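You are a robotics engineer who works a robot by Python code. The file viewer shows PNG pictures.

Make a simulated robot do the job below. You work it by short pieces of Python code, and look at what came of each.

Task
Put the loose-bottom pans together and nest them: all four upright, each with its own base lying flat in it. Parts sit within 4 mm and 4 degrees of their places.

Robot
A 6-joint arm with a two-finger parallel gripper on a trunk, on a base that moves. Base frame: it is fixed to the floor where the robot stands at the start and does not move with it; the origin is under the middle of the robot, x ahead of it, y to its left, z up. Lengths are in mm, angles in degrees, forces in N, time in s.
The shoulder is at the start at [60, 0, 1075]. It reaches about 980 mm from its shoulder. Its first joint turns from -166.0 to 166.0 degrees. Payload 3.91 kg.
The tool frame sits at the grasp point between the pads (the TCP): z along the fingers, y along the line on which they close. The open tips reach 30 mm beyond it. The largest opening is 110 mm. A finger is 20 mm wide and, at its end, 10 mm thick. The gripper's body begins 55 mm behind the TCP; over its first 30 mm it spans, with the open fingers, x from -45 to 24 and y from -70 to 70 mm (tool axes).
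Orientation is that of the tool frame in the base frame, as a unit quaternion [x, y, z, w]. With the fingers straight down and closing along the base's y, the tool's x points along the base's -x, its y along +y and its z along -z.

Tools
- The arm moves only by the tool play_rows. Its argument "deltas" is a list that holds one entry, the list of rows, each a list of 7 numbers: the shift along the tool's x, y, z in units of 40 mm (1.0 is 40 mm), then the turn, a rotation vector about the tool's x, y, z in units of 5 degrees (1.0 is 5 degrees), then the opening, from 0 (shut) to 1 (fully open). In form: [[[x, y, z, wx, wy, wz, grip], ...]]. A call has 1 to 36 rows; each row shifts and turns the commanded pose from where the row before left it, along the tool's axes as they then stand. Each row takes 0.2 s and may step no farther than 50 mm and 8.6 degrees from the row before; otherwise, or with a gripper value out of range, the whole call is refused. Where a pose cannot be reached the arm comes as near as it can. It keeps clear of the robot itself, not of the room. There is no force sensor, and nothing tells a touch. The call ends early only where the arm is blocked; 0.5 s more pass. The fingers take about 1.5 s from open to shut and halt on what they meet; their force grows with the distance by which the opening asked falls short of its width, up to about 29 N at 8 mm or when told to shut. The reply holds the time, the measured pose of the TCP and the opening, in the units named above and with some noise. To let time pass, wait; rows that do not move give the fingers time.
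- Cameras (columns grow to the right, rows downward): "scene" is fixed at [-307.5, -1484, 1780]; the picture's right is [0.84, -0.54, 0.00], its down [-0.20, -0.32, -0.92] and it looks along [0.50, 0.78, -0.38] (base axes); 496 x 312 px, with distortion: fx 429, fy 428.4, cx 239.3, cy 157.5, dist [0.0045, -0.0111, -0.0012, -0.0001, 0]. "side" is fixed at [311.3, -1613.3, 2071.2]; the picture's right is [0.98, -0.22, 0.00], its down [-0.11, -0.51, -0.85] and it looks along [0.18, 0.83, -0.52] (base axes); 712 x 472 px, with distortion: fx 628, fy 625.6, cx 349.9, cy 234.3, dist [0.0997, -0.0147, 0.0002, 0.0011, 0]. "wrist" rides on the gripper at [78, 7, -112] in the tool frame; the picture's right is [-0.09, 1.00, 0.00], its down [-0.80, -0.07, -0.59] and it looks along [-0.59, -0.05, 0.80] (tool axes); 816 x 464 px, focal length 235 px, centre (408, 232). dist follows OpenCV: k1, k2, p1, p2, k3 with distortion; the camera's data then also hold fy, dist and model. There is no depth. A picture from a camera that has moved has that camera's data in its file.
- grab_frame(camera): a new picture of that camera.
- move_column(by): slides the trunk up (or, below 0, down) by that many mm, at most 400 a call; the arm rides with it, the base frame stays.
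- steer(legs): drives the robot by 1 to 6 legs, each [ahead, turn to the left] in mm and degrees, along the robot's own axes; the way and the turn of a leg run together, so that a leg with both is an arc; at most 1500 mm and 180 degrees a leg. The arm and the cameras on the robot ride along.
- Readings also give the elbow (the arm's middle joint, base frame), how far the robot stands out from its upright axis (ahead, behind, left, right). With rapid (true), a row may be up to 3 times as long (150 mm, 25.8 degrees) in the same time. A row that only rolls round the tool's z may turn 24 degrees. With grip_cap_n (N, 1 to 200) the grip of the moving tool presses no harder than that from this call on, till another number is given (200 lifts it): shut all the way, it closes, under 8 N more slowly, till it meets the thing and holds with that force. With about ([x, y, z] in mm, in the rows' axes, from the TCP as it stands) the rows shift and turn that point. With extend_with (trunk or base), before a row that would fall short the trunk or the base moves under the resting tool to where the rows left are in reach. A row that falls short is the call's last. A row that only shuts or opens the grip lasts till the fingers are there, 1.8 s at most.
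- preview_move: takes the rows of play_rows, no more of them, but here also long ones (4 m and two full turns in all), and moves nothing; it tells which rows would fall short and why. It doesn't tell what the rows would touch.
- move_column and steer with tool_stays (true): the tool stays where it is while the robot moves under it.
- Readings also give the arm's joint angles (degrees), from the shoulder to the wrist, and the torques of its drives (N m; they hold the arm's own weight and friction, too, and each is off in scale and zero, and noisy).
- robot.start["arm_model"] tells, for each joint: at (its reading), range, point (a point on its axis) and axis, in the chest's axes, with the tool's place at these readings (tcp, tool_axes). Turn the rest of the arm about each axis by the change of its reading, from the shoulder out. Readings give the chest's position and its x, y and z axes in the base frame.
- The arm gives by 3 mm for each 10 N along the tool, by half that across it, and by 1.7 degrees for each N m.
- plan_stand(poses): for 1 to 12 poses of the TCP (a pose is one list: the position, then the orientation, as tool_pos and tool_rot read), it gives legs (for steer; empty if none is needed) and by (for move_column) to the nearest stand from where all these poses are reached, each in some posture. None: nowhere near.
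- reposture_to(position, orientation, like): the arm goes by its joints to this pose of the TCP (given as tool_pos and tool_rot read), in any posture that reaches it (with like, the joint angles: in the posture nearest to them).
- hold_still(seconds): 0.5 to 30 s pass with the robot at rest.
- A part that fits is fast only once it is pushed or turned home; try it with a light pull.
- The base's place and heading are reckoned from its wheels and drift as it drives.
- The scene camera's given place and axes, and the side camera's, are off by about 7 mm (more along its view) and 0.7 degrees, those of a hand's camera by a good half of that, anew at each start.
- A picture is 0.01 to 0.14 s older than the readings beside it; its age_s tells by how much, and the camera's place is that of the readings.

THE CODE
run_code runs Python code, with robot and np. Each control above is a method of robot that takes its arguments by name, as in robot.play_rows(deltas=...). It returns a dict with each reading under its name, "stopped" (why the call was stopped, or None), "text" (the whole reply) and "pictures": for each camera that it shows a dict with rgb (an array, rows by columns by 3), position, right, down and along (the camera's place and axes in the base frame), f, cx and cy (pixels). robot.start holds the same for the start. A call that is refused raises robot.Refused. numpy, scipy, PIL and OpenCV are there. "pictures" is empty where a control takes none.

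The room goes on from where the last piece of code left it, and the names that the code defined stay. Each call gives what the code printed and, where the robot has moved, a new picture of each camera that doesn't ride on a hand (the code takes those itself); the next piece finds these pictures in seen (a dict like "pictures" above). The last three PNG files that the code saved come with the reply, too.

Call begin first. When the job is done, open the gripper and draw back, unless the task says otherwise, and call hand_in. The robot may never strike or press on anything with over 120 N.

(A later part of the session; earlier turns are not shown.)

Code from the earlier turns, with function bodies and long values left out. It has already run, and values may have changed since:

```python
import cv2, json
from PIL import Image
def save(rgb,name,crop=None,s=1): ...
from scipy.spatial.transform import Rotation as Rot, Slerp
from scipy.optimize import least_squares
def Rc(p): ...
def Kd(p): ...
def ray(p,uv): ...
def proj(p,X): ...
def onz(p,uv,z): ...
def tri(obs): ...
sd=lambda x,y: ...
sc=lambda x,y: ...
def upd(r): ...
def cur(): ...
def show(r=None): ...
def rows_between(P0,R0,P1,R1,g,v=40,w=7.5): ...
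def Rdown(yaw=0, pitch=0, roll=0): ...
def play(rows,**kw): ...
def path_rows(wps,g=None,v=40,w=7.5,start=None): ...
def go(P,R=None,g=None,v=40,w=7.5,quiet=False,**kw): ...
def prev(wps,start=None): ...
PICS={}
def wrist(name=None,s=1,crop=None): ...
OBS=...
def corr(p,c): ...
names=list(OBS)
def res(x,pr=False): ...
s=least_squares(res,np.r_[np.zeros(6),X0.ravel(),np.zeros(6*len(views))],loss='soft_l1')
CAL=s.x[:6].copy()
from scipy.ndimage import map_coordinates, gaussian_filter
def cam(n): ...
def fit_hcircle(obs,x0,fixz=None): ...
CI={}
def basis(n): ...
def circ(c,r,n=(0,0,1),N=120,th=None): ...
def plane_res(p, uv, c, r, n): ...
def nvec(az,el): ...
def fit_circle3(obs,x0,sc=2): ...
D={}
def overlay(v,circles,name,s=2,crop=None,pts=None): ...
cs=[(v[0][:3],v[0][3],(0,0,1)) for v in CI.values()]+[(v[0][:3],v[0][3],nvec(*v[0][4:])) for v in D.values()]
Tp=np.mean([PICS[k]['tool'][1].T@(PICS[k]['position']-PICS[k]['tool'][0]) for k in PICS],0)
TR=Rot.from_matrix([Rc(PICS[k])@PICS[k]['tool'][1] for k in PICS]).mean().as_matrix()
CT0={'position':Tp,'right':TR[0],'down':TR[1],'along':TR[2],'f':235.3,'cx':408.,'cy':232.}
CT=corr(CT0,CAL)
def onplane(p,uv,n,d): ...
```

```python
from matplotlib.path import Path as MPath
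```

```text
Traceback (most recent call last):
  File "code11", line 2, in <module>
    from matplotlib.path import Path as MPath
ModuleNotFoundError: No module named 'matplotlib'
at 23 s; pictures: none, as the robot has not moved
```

```python
GM=np.zeros((464,816),np.uint8)
cv2.fillPoly(GM,[(np.array([(370,700),(415,605),(445,570),(470,568),(555,455),(612,398),(643,397),(661,447),(603,574),(1044,548),(981,428),(987,370),(1024,369),(1058,414),(1084,417),(1185,536),(1232,575),(1262,665),(1445,928),(215,928)])/2).astype(np.int32)],1)
GM=cv2.dilate(GM,np.ones((5,5),np.uint8))
def feat(p,kind='blue'):
    a=p['rgb'].astype(float)
    return a[...,2] if kind=='blue' else a.mean(2)
def edges(p,c,r,n,pol,W=2.5,N=120,thr=8,mask=GM,kind='blue',sel=None):
    # pol=+1: brighter outward. returns continuous image coords
    g=gaussian_filter(feat(p,kind),0.5)
    X=circ(c,r,n,N);U=proj(p,X);t=np.roll(U,-1,0)-np.roll(U,1,0);t/=np.linalg.norm(t,axis=1)[:,None]
    nn=np.c_[t[:,1],-t[:,0]];U2=proj(p,circ(c,r+1,n,N));nn*=np.sign(((U2-U)*nn).sum(1))[:,None]
    ss=np.arange(-W,W+.01,0.1);out=[]
    H,Wd=g.shape
    for i,(u,m) in enumerate(zip(U,nn)):
        if sel is not None and not sel(X[i]):continue
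        if not(4<u[0]<Wd-4 and 4<u[1]<H-4) or (mask is not None and mask[int(u[1]),int(u[0])]):continue
        if (X[i]-p['position'])@p['along']<=0: continue
        q=u+ss[:,None]*m-0.5
        f=lambda d:map_coordinates(g,[(q+d*m)[:,1],(q+d*m)[:,0]],order=3,prefilter=False)
        d=pol*(f(0.5)-f(-0.5));j=d.argmax()
        if 0<j<len(ss)-1 and d[j]>thr: out.append(u+ss[j]*m)
    return np.array(out).reshape(-1,2)
Z=(0,0,1)
M={'r1in':([702.6,1.2,893.4,103.9],1,['w1','w2','w5','w6','w7','w8','w9','w10','w11','w3']),
'r1ledgeout':([702.6,1.2,893.4,112.5],-1,['w1','w2','w5','w6','w7','w8','w9','w10','w11','w3']),
'r1rimin':([701,0,970,115.5],1,['w1','w2','w5','w6','w7','w8','w9','w10','w11','w3']),
'r1rimout':([701,0,970,121],-1,['w1','w2','w5','w6','w7','w8','w9','w10','w11','w3']),
'r2in':([694.8,-242.2,972.7,77.2],1,['w1','w2','w3','w6','w7','w8','w9','w10','w11']),
'r2out':([694.7,-242,971.6,87.4],-1,['w1','w2','w3','w6','w7','w8','w9','w10','w11']),
'r3in':([884.3,-249.1,971.6,52],1,['w1','w2','w5','w6','w7','w8','w11']),
'r3out':([882.8,-249.2,972,62.5],-1,['w1','w2','w5','w6','w7','w8','w11'])}
MX={k:np.array(v[0],float) for k,v in M.items()};views=list(PICS)
DV=np.zeros((len(views),6));cal=CAL.copy()
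def cview(v,cal,DV): return corr(corr(PICS[v],cal),DV[views.index(v)])
def hres(p,uv,x):
    X=onz(p,uv,x[2]);d=X[:,:2]-x[:2];rr=np.linalg.norm(d,axis=1)
    Y=X.copy();Y[:,:2]=x[:2]+d/rr[:,None]*x[3]
    T=Y.copy();T[:,0]+=-d[:,1]/rr;T[:,1]+=d[:,0]/rr
    a=proj(p,Y);t=proj(p,T)-a;t/=np.linalg.norm(t,axis=1)[:,None];e=uv-a
    return e[:,0]*t[:,1]-e[:,1]*t[:,0]
Xp=s.x[6:6+3*len(names)].reshape(-1,3).copy()
for it,W in enumerate([2.5,1.5]):
    E={(k,v):edges(cview(v,cal,DV),MX[k][:3],MX[k][3],Z,M[k][1],W,60) for k in M for v in M[k][2]}
    E={k:e for k,e in E.items() if len(e)>4}
    def unpack(x):
        return x[:6],x[6:6+4*len(M)].reshape(-1,4),x[6+4*len(M):6+4*len(M)+3*len(names)].reshape(-1,3),x[6+4*len(M)+3*len(names):].reshape(-1,6)
    def f(x):
        c,m,X,dv=unpack(x);m=dict(zip(M,m));cams={v:cview(v,c,dv) for v in views}
        o=[hres(cams[v],e,m[k])/0.6 for (k,v),e in E.items()]
        for n,Xi in zip(names,X):
            for v,uv in OBS[n].items(): o.append((proj(cams[v],Xi)[0]-np.array(uv)/2)/0.6)
        o+=[c[:3]/3,c[3:]/0.4,(dv/np.array([.5,.5,.5,.1,.1,.1])).ravel()]
        return np.concatenate(o)
    s2=least_squares(f,np.r_[cal,np.ravel(list(MX.values())),Xp.ravel(),DV.ravel()],loss='soft_l1',max_nfev=12)
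    cal,m,Xp,DV=unpack(s2.x);MX=dict(zip(M,m))
print(cal,np.sqrt(np.mean(s2.fun**2)))
for k in MX:print(k,MX[k])
print(dict(zip(names,Xp)));print(DV)
```

```text
[ 0.83 -0.35 -0.35  0.36  0.28  0.23] 0.5624746743950138
r1in [701.37  -0.78 900.41 102.74]
r1ledgeout [701.66  -1.1  902.65 111.03]
r1rimin [700.38  -0.72 972.17 115.31]
r1rimout [700.62  -1.03 972.   120.58]
r2in [ 694.39 -242.09  973.62   77.35]
r2out [ 694.64 -242.18  972.14   87.38]
r3in [ 882.78 -249.23  974.06   52.09]
r3out [ 882.33 -249.28  973.01   62.47]
{'A': array([ 903.03, -115.7 ,  913.59]), 'B': array([ 585.96, -430.62,  893.9 ]), 'C': array([582.27, 149.99, 901.24]), 'D': array([797.08, 173.84, 904.15]), 'E': array([565.37, 307.02, 901.65]), 'F': array([902.74,  13.15, 914.68]), 'G': array([ 856.14,  259.93, 1007.88]), 'H': array([ 462.77, -450.83,  892.96]), 'I': array([ 474.08, -387.7 ,   18.16])}
[[-0.14 -0.24  2.04 -0.03 -0.01  0.04]
 [ 1.68  0.42  0.17 -0.14  0.13  0.09]
 [ 0.14 -0.16 -0.86 -0.05  0.01  0.16]
 [-0.1   0.05 -0.06  0.26  0.01  0.07]
 [-2.   -0.8   0.42 -0.12  0.03 -0.18]
 [ 0.52 -0.04 -0.08 -0.05 -0.03  0.24]
 [ 0.1  -0.4  -1.06  0.07 -0.01 -0.02]
 [-0.68 -0.25  0.03 -0.07  0.03  0.  ]
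 [ 0.38  0.56 -0.61  0.18 -0.15 -0.16]
 [ 0.07  0.36 -0.08  0.03  0.15 -0.05]
 [-0.36  0.43  2.94  0.16 -0.23 -0.14]]
at 23 s; pictures: none, as the robot has not moved
```

```python
A=[]
for i in range(6):
    r=robot.grab_frame(camera='wrist');p=r['pictures']['wrist'];A.append(np.r_[p['position'],p['along']*57.3,p['right']*57.3])
print(r.keys());print(np.array(A));print(PICS['w11']['position'])
for i in range(5):
    r=upd(robot.hold_still(seconds=0.5));print(r['clock'],r['tool_pos'],r['tool_rot'],r['joint angles'],r['joint torques'],r['chest position'],r['finger_gap'])
    p=robot.grab_frame(camera='wrist')['pictures']['wrist'];print('   ',p['position'])
```

```text
dict_keys(['stopped', 'text', 'taken', 'pictures'])
[[ 647.1  -206.9  1193.3    30.9   -14.27  -46.1    24.28   51.9     0.21]
 [ 647.1  -206.9  1193.3    30.9   -14.27  -46.1    24.28   51.9     0.21]
 [ 647.1  -206.9  1193.3    30.9   -14.27  -46.1    24.28   51.9     0.21]
 [ 647.1  -206.9  1193.3    30.9   -14.27  -46.1    24.28   51.9     0.21]
 [ 647.1  -206.9  1193.3    30.9   -14.27  -46.1    24.28   51.9     0.21]
 [ 647.1  -206.9  1193.3    30.9   -14.27  -46.1    24.28   51.9     0.21]]
[ 647.1 -206.9 1193.3]
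23.9 [720.0, -240.3, 1080.5] [0.172, 0.985, 0.002, 0.001] [20.1, 49.8, 0.0, 48.9, 0.2, 81.1, -0.2] [0.01, -27.8, 0.05, -8.22, -0.08, -0.14, 0.04] [-0.7, -0.4, 1074.6] 110.3
    [ 649.1 -208.  1192.1]
24.4 [720.0, -240.1, 1080.3] [0.172, 0.985, 0.002, 0.001] [20.1, 49.8, 0.0, 48.9, 0.2, 81.1, -0.2] [0.17, -27.5, -0.07, -8.47, -0.07, -0.04, 0.05] [-0.6, -0.3, 1074.6] 110.3
    [ 649.1 -207.8 1192. ]
24.9 [720.0, -240.1, 1080.3] [0.172, 0.985, 0.002, 0.001] [20.1, 49.8, 0.0, 48.9, 0.2, 81.1, -0.2] [0.23, -27.4, 0.01, -8.49, -0.04, -0.05, 0.07] [-0.7, -0.3, 1074.6] 110.3
    [ 649.1 -207.8 1192. ]
25.4 [720.0, -240.1, 1080.3] [0.172, 0.985, 0.002, 0.001] [20.1, 49.8, 0.0, 48.9, 0.2, 81.1, -0.2] [-0.02, -27.36, -0.06, -8.47, -0.07, -0.09, 0.06] [-0.6, -0.3, 1074.6] 110.3
    [ 649.1 -207.8 1192. ]
25.9 [720.0, -240.1, 1080.3] [0.172, 0.985, 0.002, 0.001] [20.1, 49.8, 0.0, 48.9, 0.2, 81.1, -0.2] [0.26, -27.3, 0.02, -8.57, -0.06, -0.05, 0.06] [-0.6, -0.3, 1074.6] 110.3
    [ 649.1 -207.8 1192. ]
at 26 s; pictures: scene, side
```

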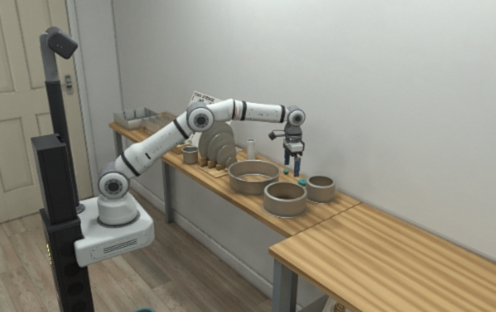

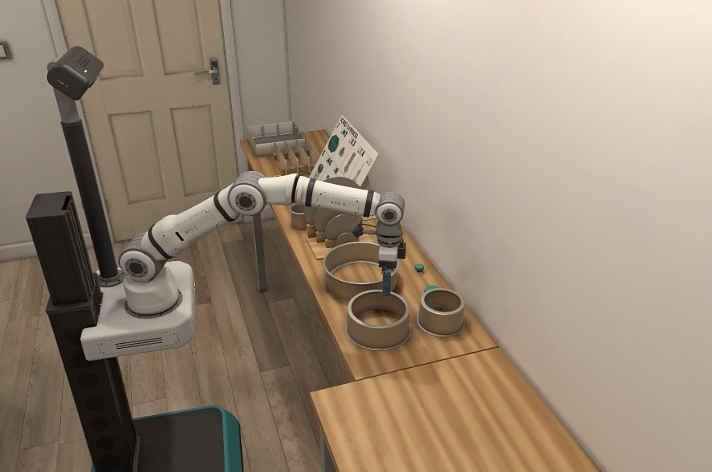

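```python
def settle(t=0.8): return upd(robot.hold_still(seconds=t))
OLD=dict(PICS);PICS.clear()
def view(name,P,R,sv=False):
    go(P,R,quiet=True);settle(1.0);p=wrist();PICS[name]=p
    if sv: save(p['rgb'],name+'.png',None,2)
    return p
PICS['v0']=wrist()
view('v1',(800,-250,1110),Rdown(-10))
view('v2',(690,-160,1170),Rdown(-90))
view('v3',(700,-40,1120),Rdown(-60))
view('v4',(720,-10,1110),Rdown(0),True)
view('v5',(660,-80,1160),Rdown(90))
view('v6',(720,40,1220),Rdown(110))
view('v7',(680,170,1230),Rdown(6),True)
view('v8',(600,340,1230),Rdown(6),True)
view('v9',(500,200,1200),Rdown(6,10))
view('v10',(600,-100,1250),Rdown(0))
show()
for k in PICS:
    p=PICS[k];P,R=p['tool']
    print(k,R.T@(p['position']-P))
```

```text
t 55.4 pos [ 598.6 -100.  1250.7] x [-1.0, -0.006, -0.002] z [0.002, -0.002, -1.0] gap 110.3 q [10.5, 20.6, 0.0, 72.1, -0.1, 87.2, -10.7] stop None
v0 [  77.51    6.84 -111.77]
v1 [  78.8     5.77 -112.  ]
v2 [  77.98    6.46 -112.06]
v3 [  78.49    6.97 -110.07]
v4 [  76.39    7.88 -112.26]
v5 [  80.3     6.67 -111.53]
v6 [  80.43    6.51 -110.2 ]
v7 [  77.23    6.84 -110.9 ]
v8 [  77.73    7.5  -111.65]
v9 [  76.72    7.24 -110.88]
v10 [  77.54    6.65 -110.07]
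at 55 s; pictures: scene, side, v4.png, v7.png, v8.png
```

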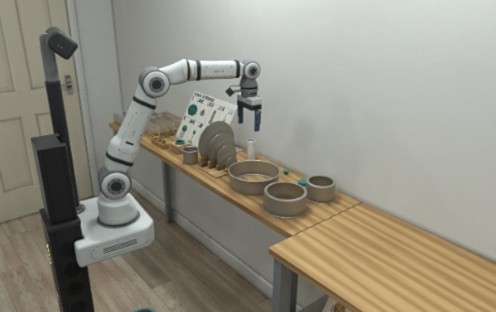

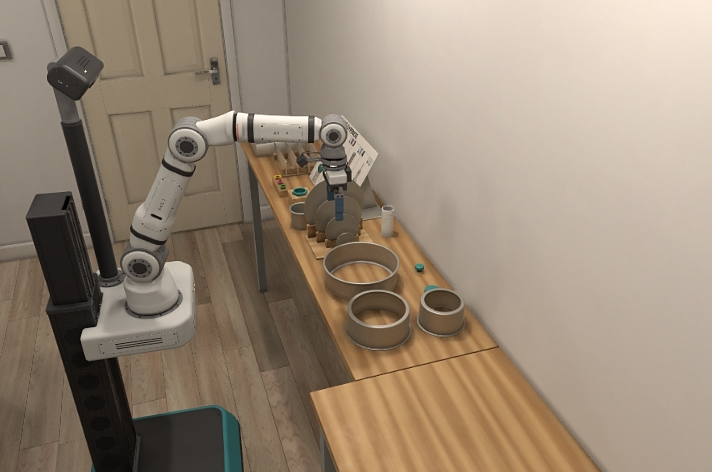

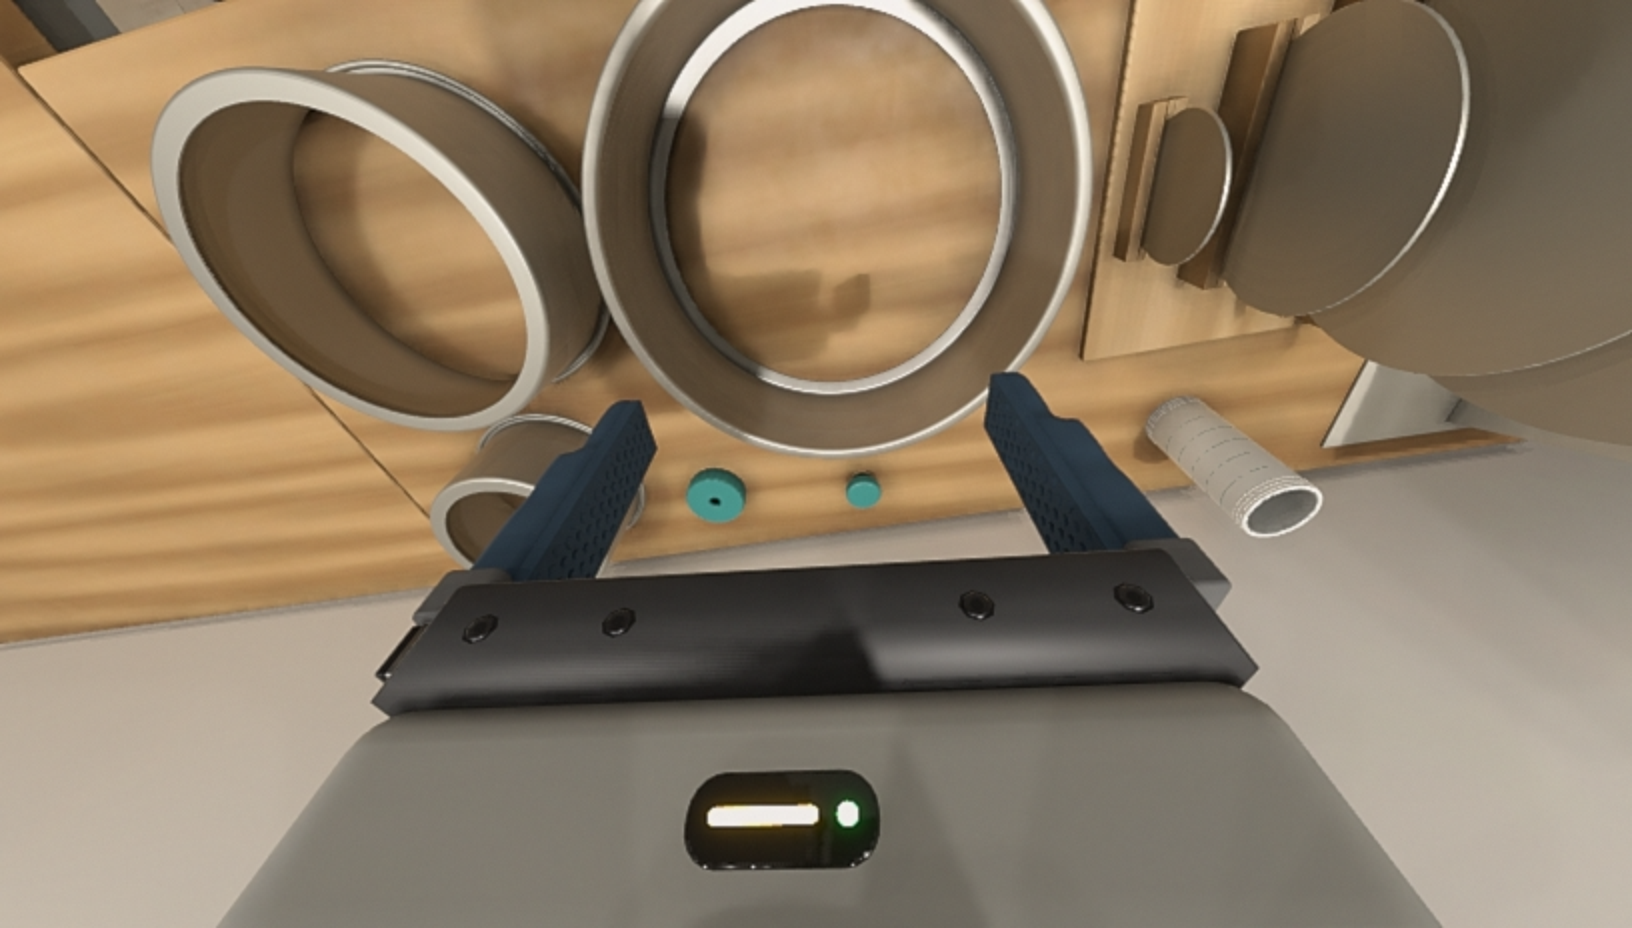

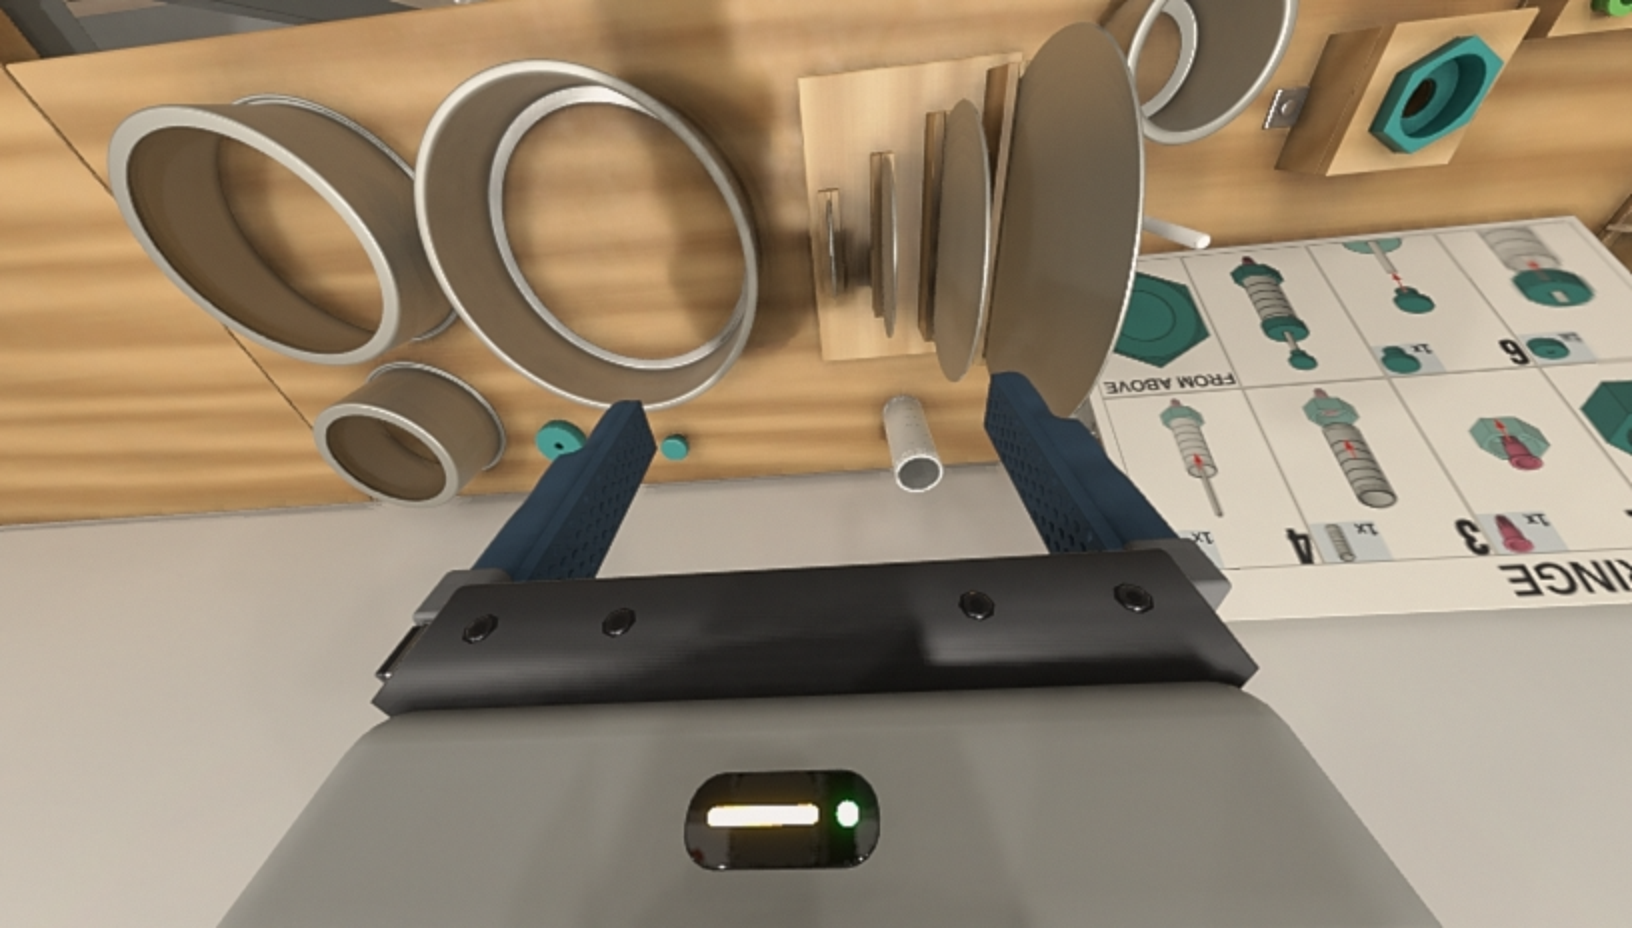

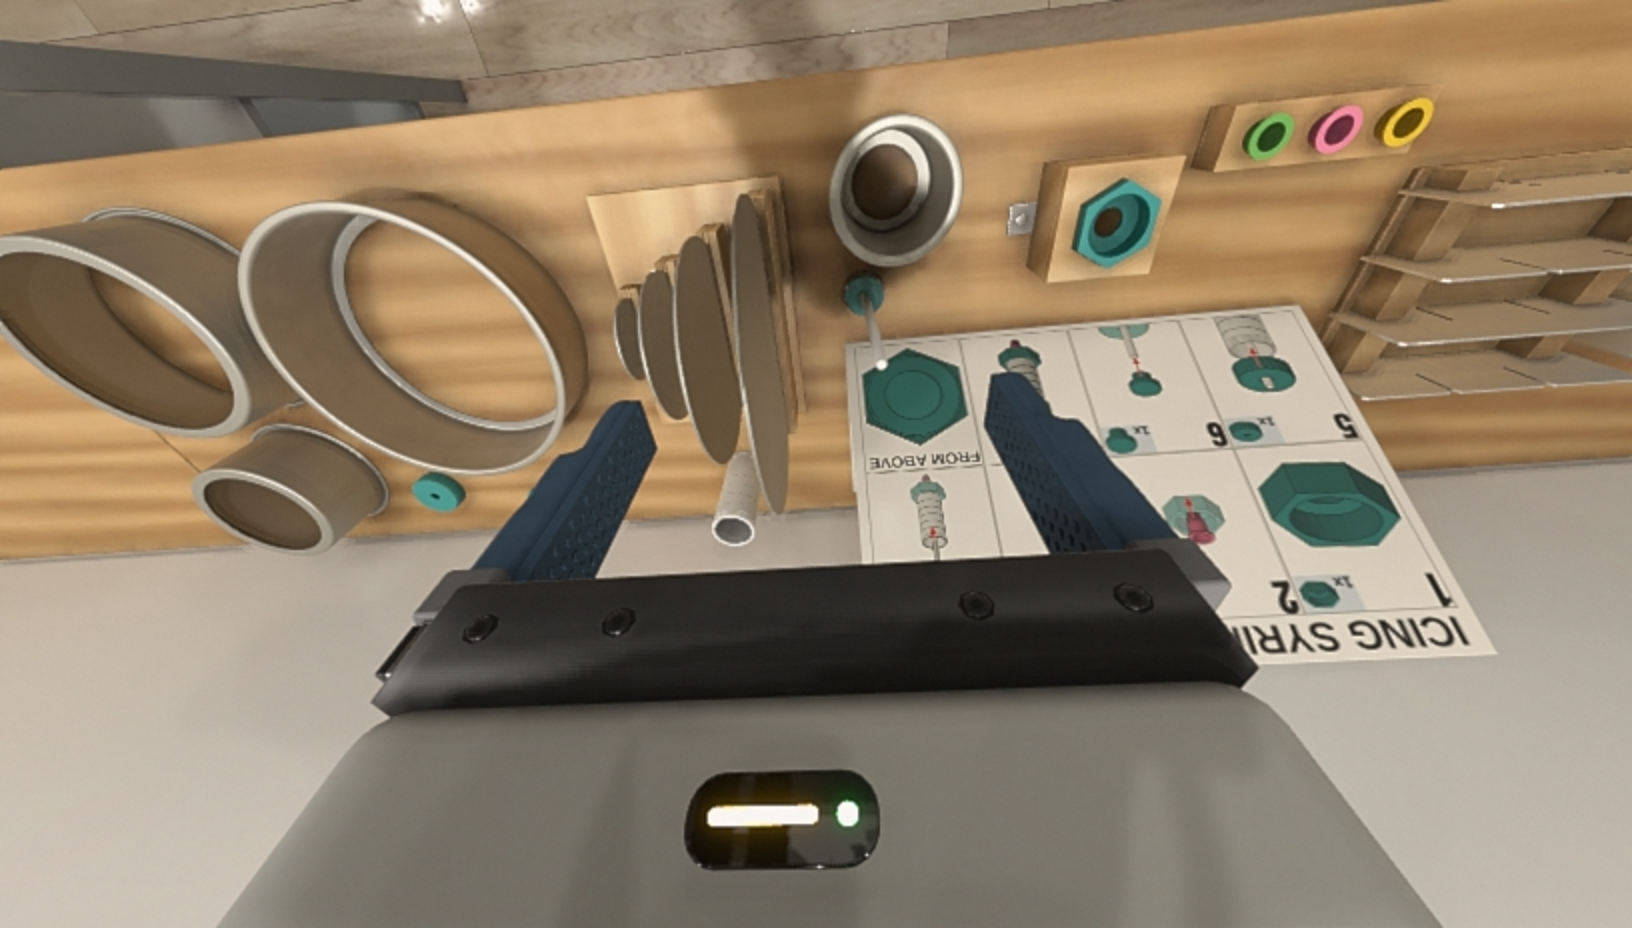

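```python
views=list(PICS)
M={'r1in':([701.4,-0.8,899,103],1,views),
'r1rimin':([700.4,-0.7,972,115.3],1,views),
'r1rimout':([700.6,-1,972,120.6],-1,views),
'r2in':([694.4,-242.1,973.6,77.3],1,views),
'r2out':([694.6,-242.2,972.1,87.4],-1,views),
'r3in':([882.8,-249.2,974,52.1],1,views),
'r3out':([882.3,-249.3,973,62.5],-1,views),
'cap':([903,-115.7,913,2.5],1,[])}
del M['cap']
def joint(useTool=False,sp=1.0,sr=0.12):
    MX={k:np.array(v[0],float) for k,v in M.items()}
    DV=np.zeros((len(views),6));cal=CAL.copy()
    base={}
    for v in views:
        q=dict(PICS[v])
        if useTool:
            P,R=q['tool'];q['position']=P+R@CT0['position'];q['right'],q['down'],q['along']=Rc(CT0)@R.T
        base[v]=q
    cv_=lambda v,c,dv:corr(corr(base[v],c),dv[views.index(v)])
    for it,W in enumerate([2.5,1.5,1.2]):
        E={(k,v):edges(cv_(v,cal,DV),MX[k][:3],MX[k][3],Z,M[k][1],W,72,thr=12) for k in M for v in M[k][2]}
        E={k:e for k,e in E.items() if len(e)>8}
        def unpack(x): return x[:6],x[6:6+4*len(M)].reshape(-1,4),x[6+4*len(M):].reshape(-1,6)
        def f(x):
            c,m,dv=unpack(x);m=dict(zip(M,m));cams={v:cv_(v,c,dv) for v in views}
            o=[hres(cams[v],e,m[k])/0.6 for (k,v),e in E.items()]
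            o+=[c[:3]/3,c[3:]/0.4,(dv/np.array([sp]*3+[sr]*3)).ravel()]
            return np.concatenate(o)
        s2=least_squares(f,np.r_[cal,np.ravel(list(MX.values())),DV.ravel()],loss='soft_l1',max_nfev=10)
        cal,m,DV=unpack(s2.x);MX=dict(zip(M,m))
    print(cal,np.sqrt(np.mean(s2.fun**2)),s2.cost,'dv rms',DV.std(0))
    for k in MX:print(k,MX[k])
    return cal,MX,DV
calA,MXA,DVA=joint(False);print(DVA)
calB,MXB,DVB=joint(True);print(DVB)
```

```text
[ 0.68 -0.27 -0.34  0.29  0.24  0.24] 0.45396880695106273 307.0377817998073 dv rms [0.35 0.5  0.3  0.04 0.06 0.05]
r1in [700.88  -0.54 898.99 102.93]
r1rimin [700.15  -0.73 971.03 115.59]
r1rimout [700.5   -0.76 971.24 121.01]
r2in [ 693.88 -242.59  972.41   77.56]
r2out [ 694.02 -242.79  970.89   87.58]
r3in [ 882.65 -249.79  972.44   52.11]
r3out [ 882.63 -250.15  971.05   62.79]
[[-0.03 -1.09 -0.07 -0.01 -0.03 -0.  ]
 [ 0.17 -0.34 -0.    0.05 -0.12 -0.04]
 [ 0.97  0.13 -0.09 -0.04 -0.01  0.11]
 [-0.26  0.59  0.1   0.02 -0.12  0.05]
 [-0.3  -0.17  0.31 -0.02  0.05 -0.03]
 [ 0.18  0.49  0.52  0.04  0.06 -0.09]
 [-0.29 -0.28  0.06 -0.07  0.06  0.04]
 [ 0.11  0.77 -0.2   0.    0.03  0.03]
 [ 0.1  -0.17 -0.3   0.03 -0.01  0.02]
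 [-0.36 -0.26  0.24 -0.03  0.02 -0.05]
 [ 0.01  0.2  -0.66  0.03  0.03  0.  ]]
[ 0.88 -1.05 -0.31  0.24  0.18  0.29] 0.43882214160716077 292.82224521765886 dv rms [0.44 0.57 0.62 0.06 0.06 0.04]
r1in [699.79  -0.1  898.11 102.91]
r1rimin [699.11  -0.28 970.22 115.52]
r1rimout [699.49  -0.3  970.52 120.94]
r2in [ 693.52 -242.04  971.58   77.53]
r2out [ 693.65 -242.26  970.04   87.55]
r3in [ 882.16 -248.71  971.57   52.06]
r3out [ 882.17 -249.08  970.17   62.74]
[[ 0.23 -0.1  -0.06  0.1   0.04 -0.07]
 [-0.54 -0.28 -0.94  0.04 -0.07 -0.02]
 [-0.    0.44 -0.6  -0.09  0.02  0.06]
 [-0.54 -0.17  0.85  0.03 -0.06  0.  ]
 [ 1.01  1.17  0.17 -0.03  0.03 -0.02]
 [-0.06 -0.02 -0.43  0.05  0.04 -0.01]
 [-0.08 -1.07  0.7  -0.08  0.03  0.02]
 [ 0.33  0.57  0.22  0.   -0.1   0.03]
 [ 0.4  -0.63 -1.08 -0.06 -0.04  0.06]
 [-0.48  0.18  0.25  0.07  0.11  0.03]
 [ 0.   -0.13  0.58 -0.01  0.01 -0.08]]
at 55 s; pictures: none, as the robot has not moved
```

```python
CAL=(calA+calB)/2
allp=list(PICS.values())+list(OLD.values())
CT0['position']=np.mean([q['tool'][1].T@(q['position']-q['tool'][0]) for q in allp],0)
CT0['right'],CT0['down'],CT0['along']=Rot.from_matrix([Rc(q)@q['tool'][1] for q in allp]).mean().as_matrix()
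CT=corr(CT0,CAL)
def cam(n):
    p=PICS[n] if isinstance(n,str) else n
    if 'tool' not in p: return p
    q=dict(p);P,R=p['tool']
    q['position']=(p['position']+P+R@CT0['position'])/2
    q['right'],q['down'],q['along']=Rot.from_matrix([Rc(p),Rc(CT0)@R.T]).mean().as_matrix()
    q=corr(q,CAL);q.pop('tool');return q
def toolpose(p):
    q=cam(p);R=Rc(q).T@Rc(CT);return q['position']-R@CT['position'],R
def cedges(p,c,r,n,W=2,N=120,thr=8,mask=GM,sel=None):
    g=[gaussian_filter(p['rgb'][...,i].astype(float),0.5) for i in range(3)]
    X=circ(c,r,n,N);U=proj(p,X);t=np.roll(U,-1,0)-np.roll(U,1,0);t/=np.linalg.norm(t,axis=1)[:,None]
    nn=np.c_[t[:,1],-t[:,0]];ss=np.arange(-W,W+.01,0.1);out=[];H,Wd=g[0].shape
    for i,(u,m) in enumerate(zip(U,nn)):
        if sel is not None and not sel(X[i]):continue
        if not(4<u[0]<Wd-4 and 4<u[1]<H-4) or (mask is not None and mask[int(u[1]),int(u[0])]):continue
        if (X[i]-p['position'])@p['along']<=0: continue
        q=u+ss[:,None]*m-0.5
        f=lambda d:np.array([map_coordinates(gi,[(q+d*m)[:,1],(q+d*m)[:,0]],order=3,prefilter=False) for gi in g])
        d=np.linalg.norm(f(0.5)-f(-0.5),axis=0);j=d.argmax()
        if 0<j<len(ss)-1 and d[j]>thr: out.append(u+ss[j]*m)
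    return np.array(out).reshape(-1,2)
def refine3(vs,x,sel=None,Ws=(2.5,1.5),fix=None,N=90,mask=GM):
    x=np.array(x,float);fix=fix or {}
    for k,v in fix.items():x[k]=v
    free=[i for i in range(6) if i not in fix];cams=[cam(v) for v in vs]
    for W in Ws:
        E=[cedges(q,x[:3],x[3],nvec(*x[4:]),W,N,mask=mask,sel=sel) for q in cams]
        def f(y):
            xx=x.copy();xx[free]=y+x[free]
            return np.concatenate([plane_res(q,e,xx[:3],xx[3],nvec(*xx[4:])) for q,e in zip(cams,E) if len(e)])
        s_=least_squares(f,np.zeros(len(free)),loss='soft_l1',f_scale=0.4,jac='3-point',diff_step=None);x[free]+=s_.x
    return x,np.median(np.abs(s_.fun)),[len(e) for e in E]
DD={}
for k,zmin,vs in [(1,1000,['v4','v7','v8','v9','v6','v10']),(2,975,['v4','v7','v8','v9','v10']),(3,950,['v4','v7','v8','v9','v10']),(4,930,['v4','v7','v8','v10','v6','v3'])]:
    DD[k]=refine3(vs,D[k][0],sel=lambda X:X[2]>zmin);print(k,DD[k])
cs=[(v[0][:3],v[0][3],nvec(*v[0][4:])) for v in DD.values()]
overlay('v4',cs,'a.png',6,(530,0,816,230));overlay('v7',cs,'b.png',6,(390,0,600,230));overlay('v8',cs,'c.png',6,(280,70,490,280))
```

```text
1 (array([ 673.62,  305.24, 1014.26,  112.49,   96.52,   -0.21]), np.float64(0.3661794408356722), [5, 30, 44, 28, 4, 45])
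2 (array([678.61, 260.76, 990.36,  86.47,  95.83,   0.93]), np.float64(0.2826975106532558), [17, 43, 48, 35, 50])
3 (array([682.99, 218.41, 966.09,  60.99,  95.94,   2.02]), np.float64(0.4068677591646452), [42, 50, 43, 26, 52])
4 (array([687.81, 178.75, 939.82,  35.57,  95.7 ,  -0.96]), np.float64(0.30808877288875747), [51, 40, 51, 49, 50, 0])
at 55 s; pictures: a.png, b.png, c.png
```

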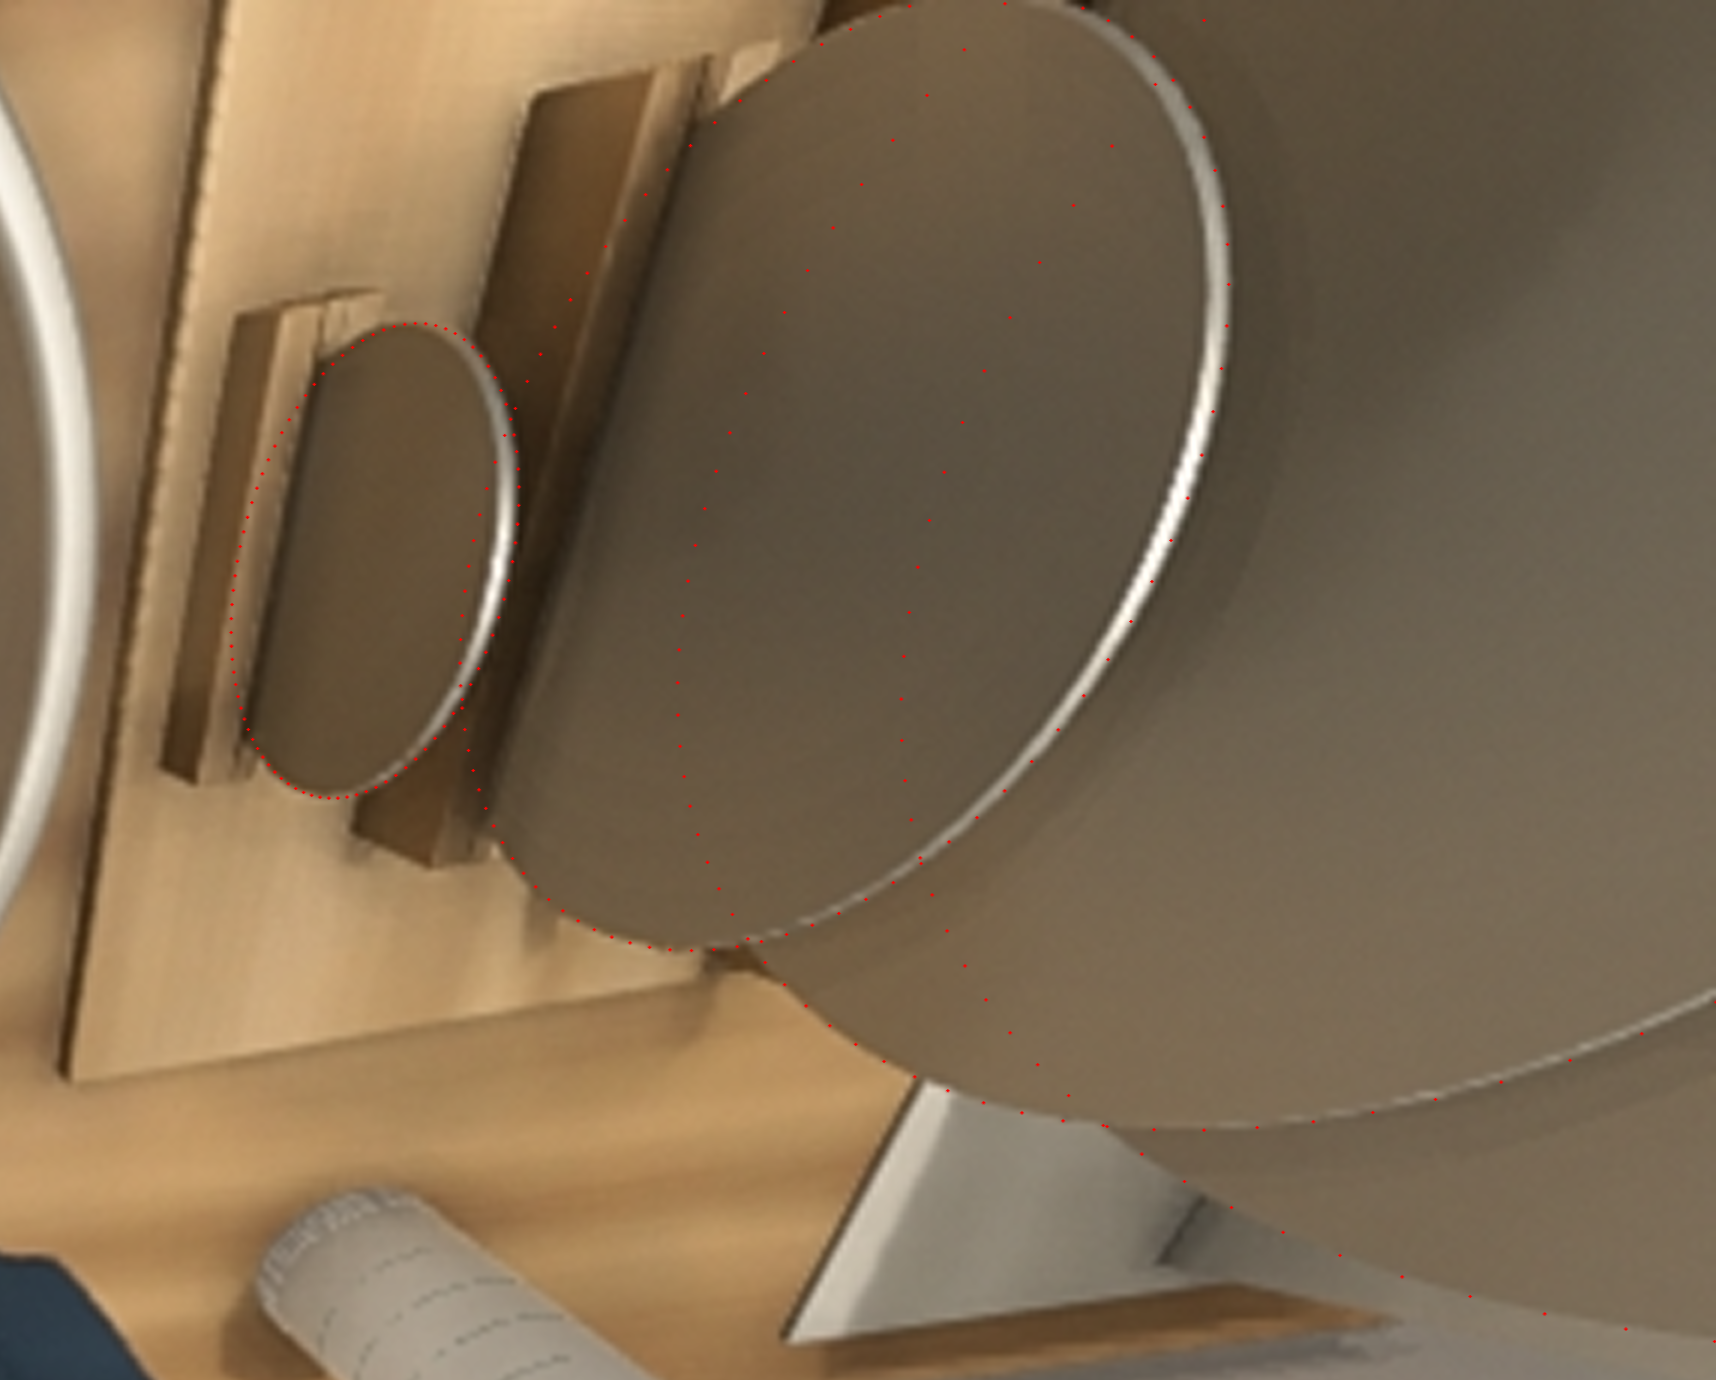

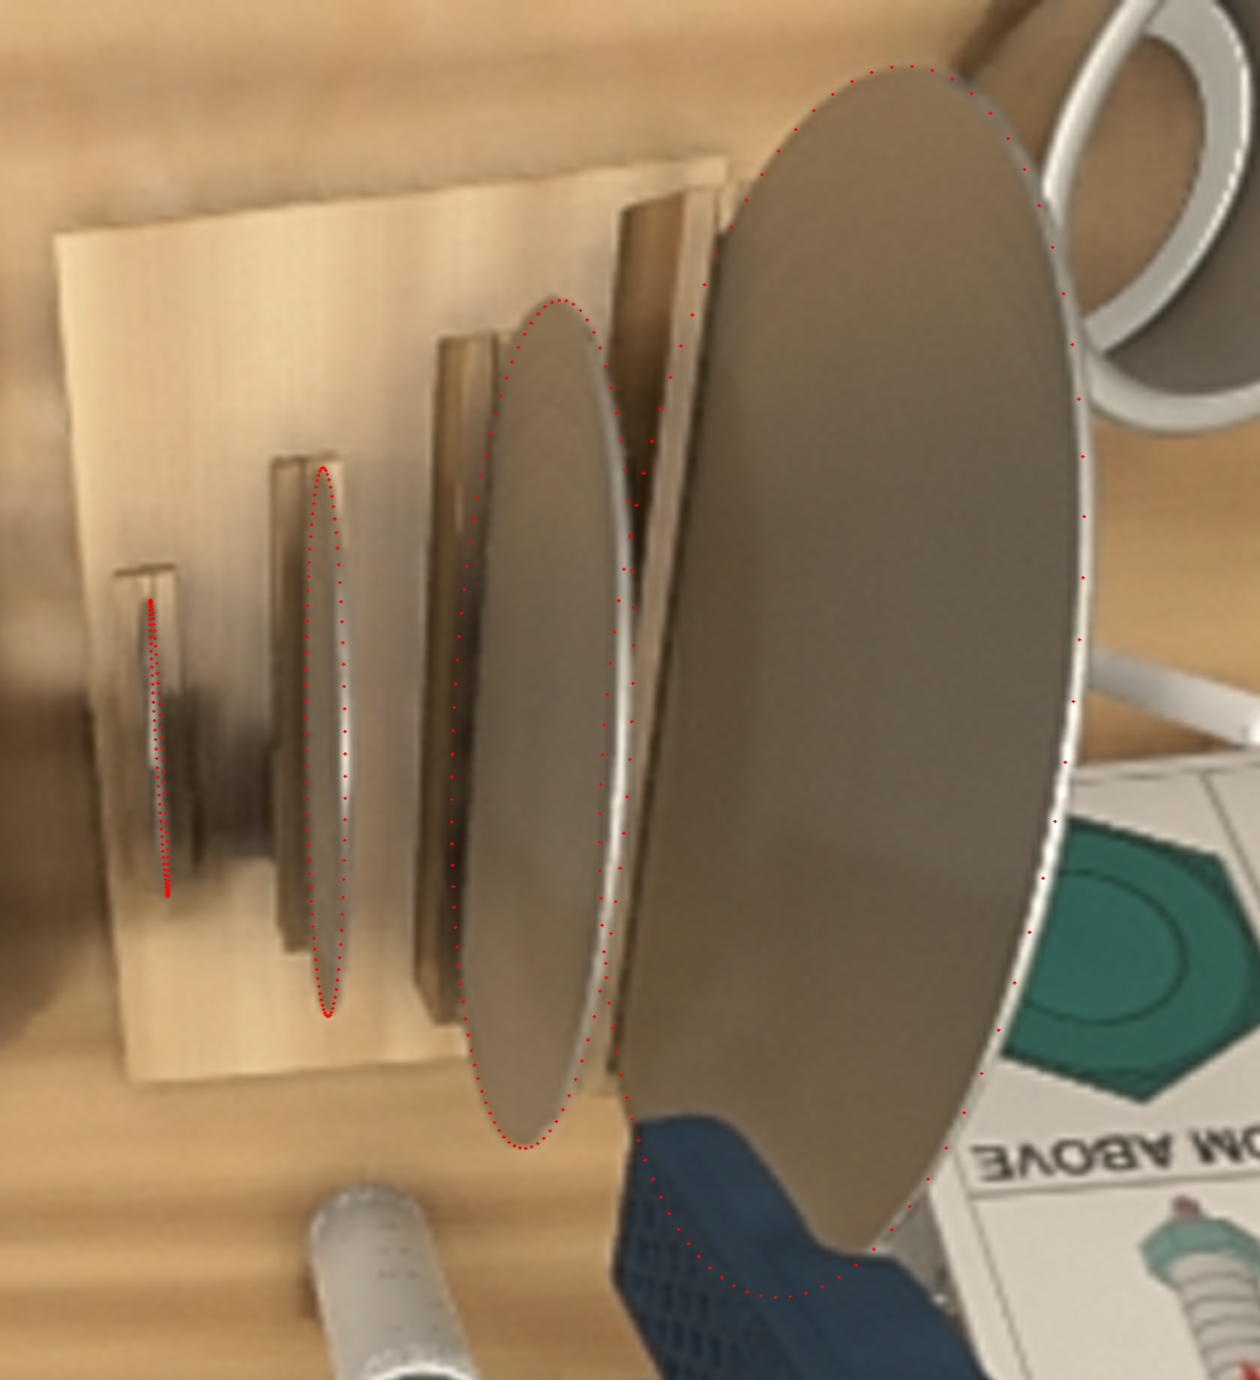

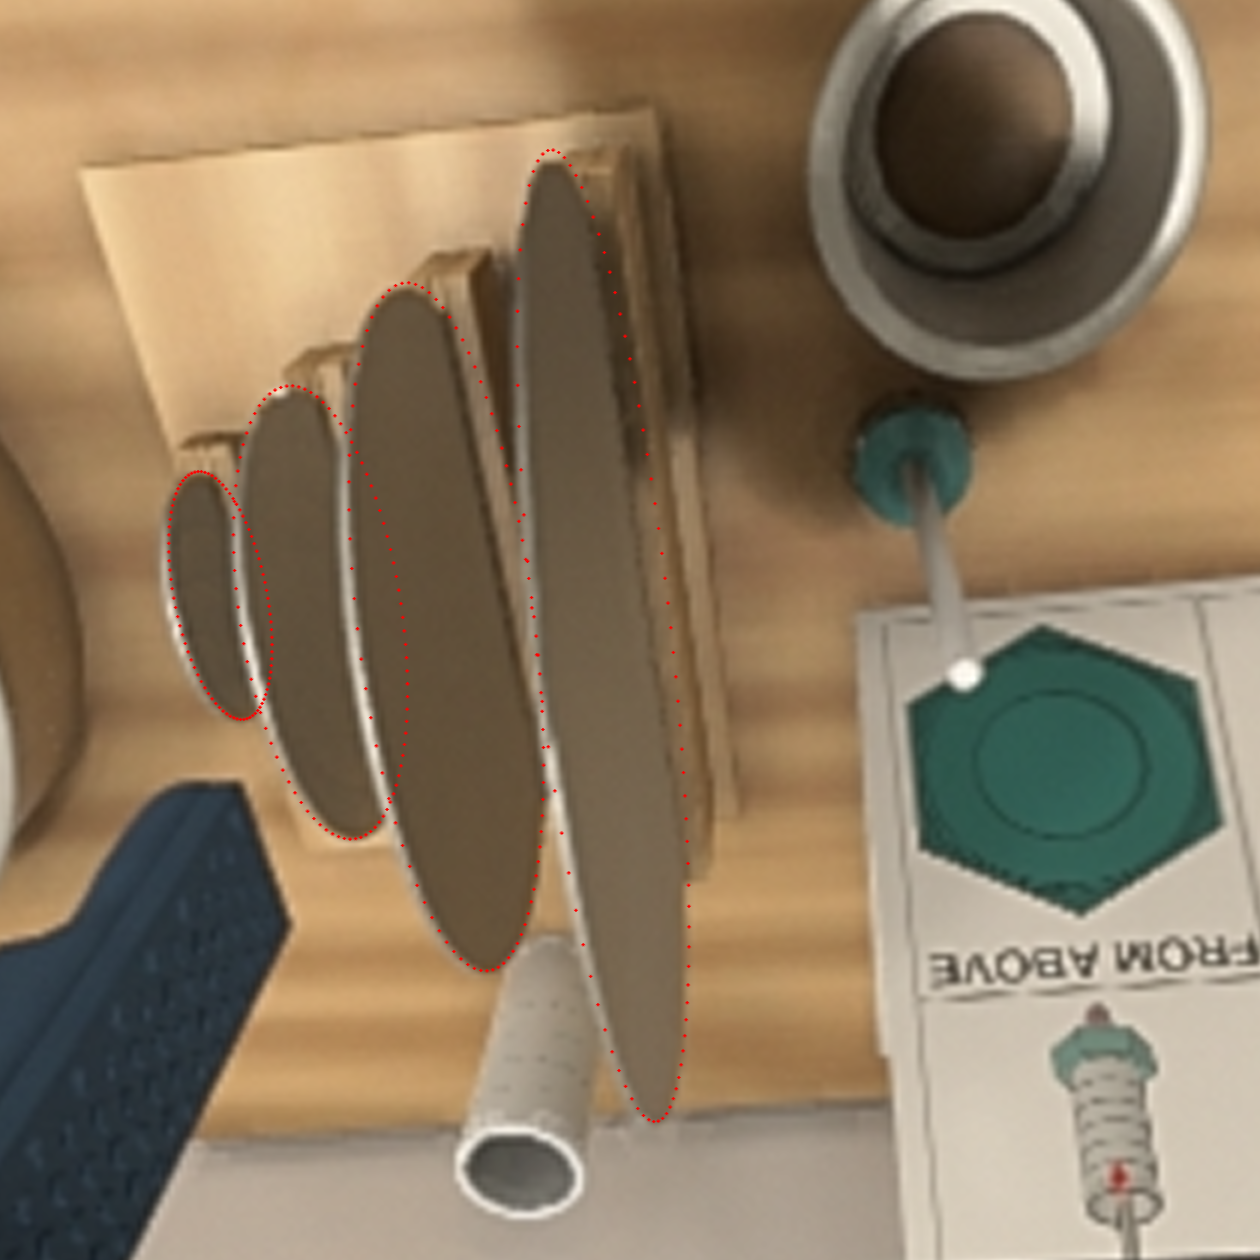

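```python
c2=np.array([693.8,-242.4]);c3=np.array([882.4,-249.5]);c1=np.array([700.1,-0.5])
cs=[((*c2,969),90.4,Z),((*c2,897),95,Z),((*c2,972),77.5,Z),((*c2,896),88.9,Z),((*c3,969),65,Z),((*c3,897),69.6,Z),((*c3,896),63.5,Z)]
overlay('v4',cs,'a.png',7,(65,20,320,230))
overlay('v1',cs,'b.png',6,(270,0,560,280))
cs=[((*c1,899),103,Z),((*c1,899),114.3,Z),((*c1,970),114.3,Z),((*c1,971),121,Z)]
overlay('v4',cs,'c.png',6,(280,0,560,240))
```

```text
at 55 s; pictures: a.png, b.png, c.png
```

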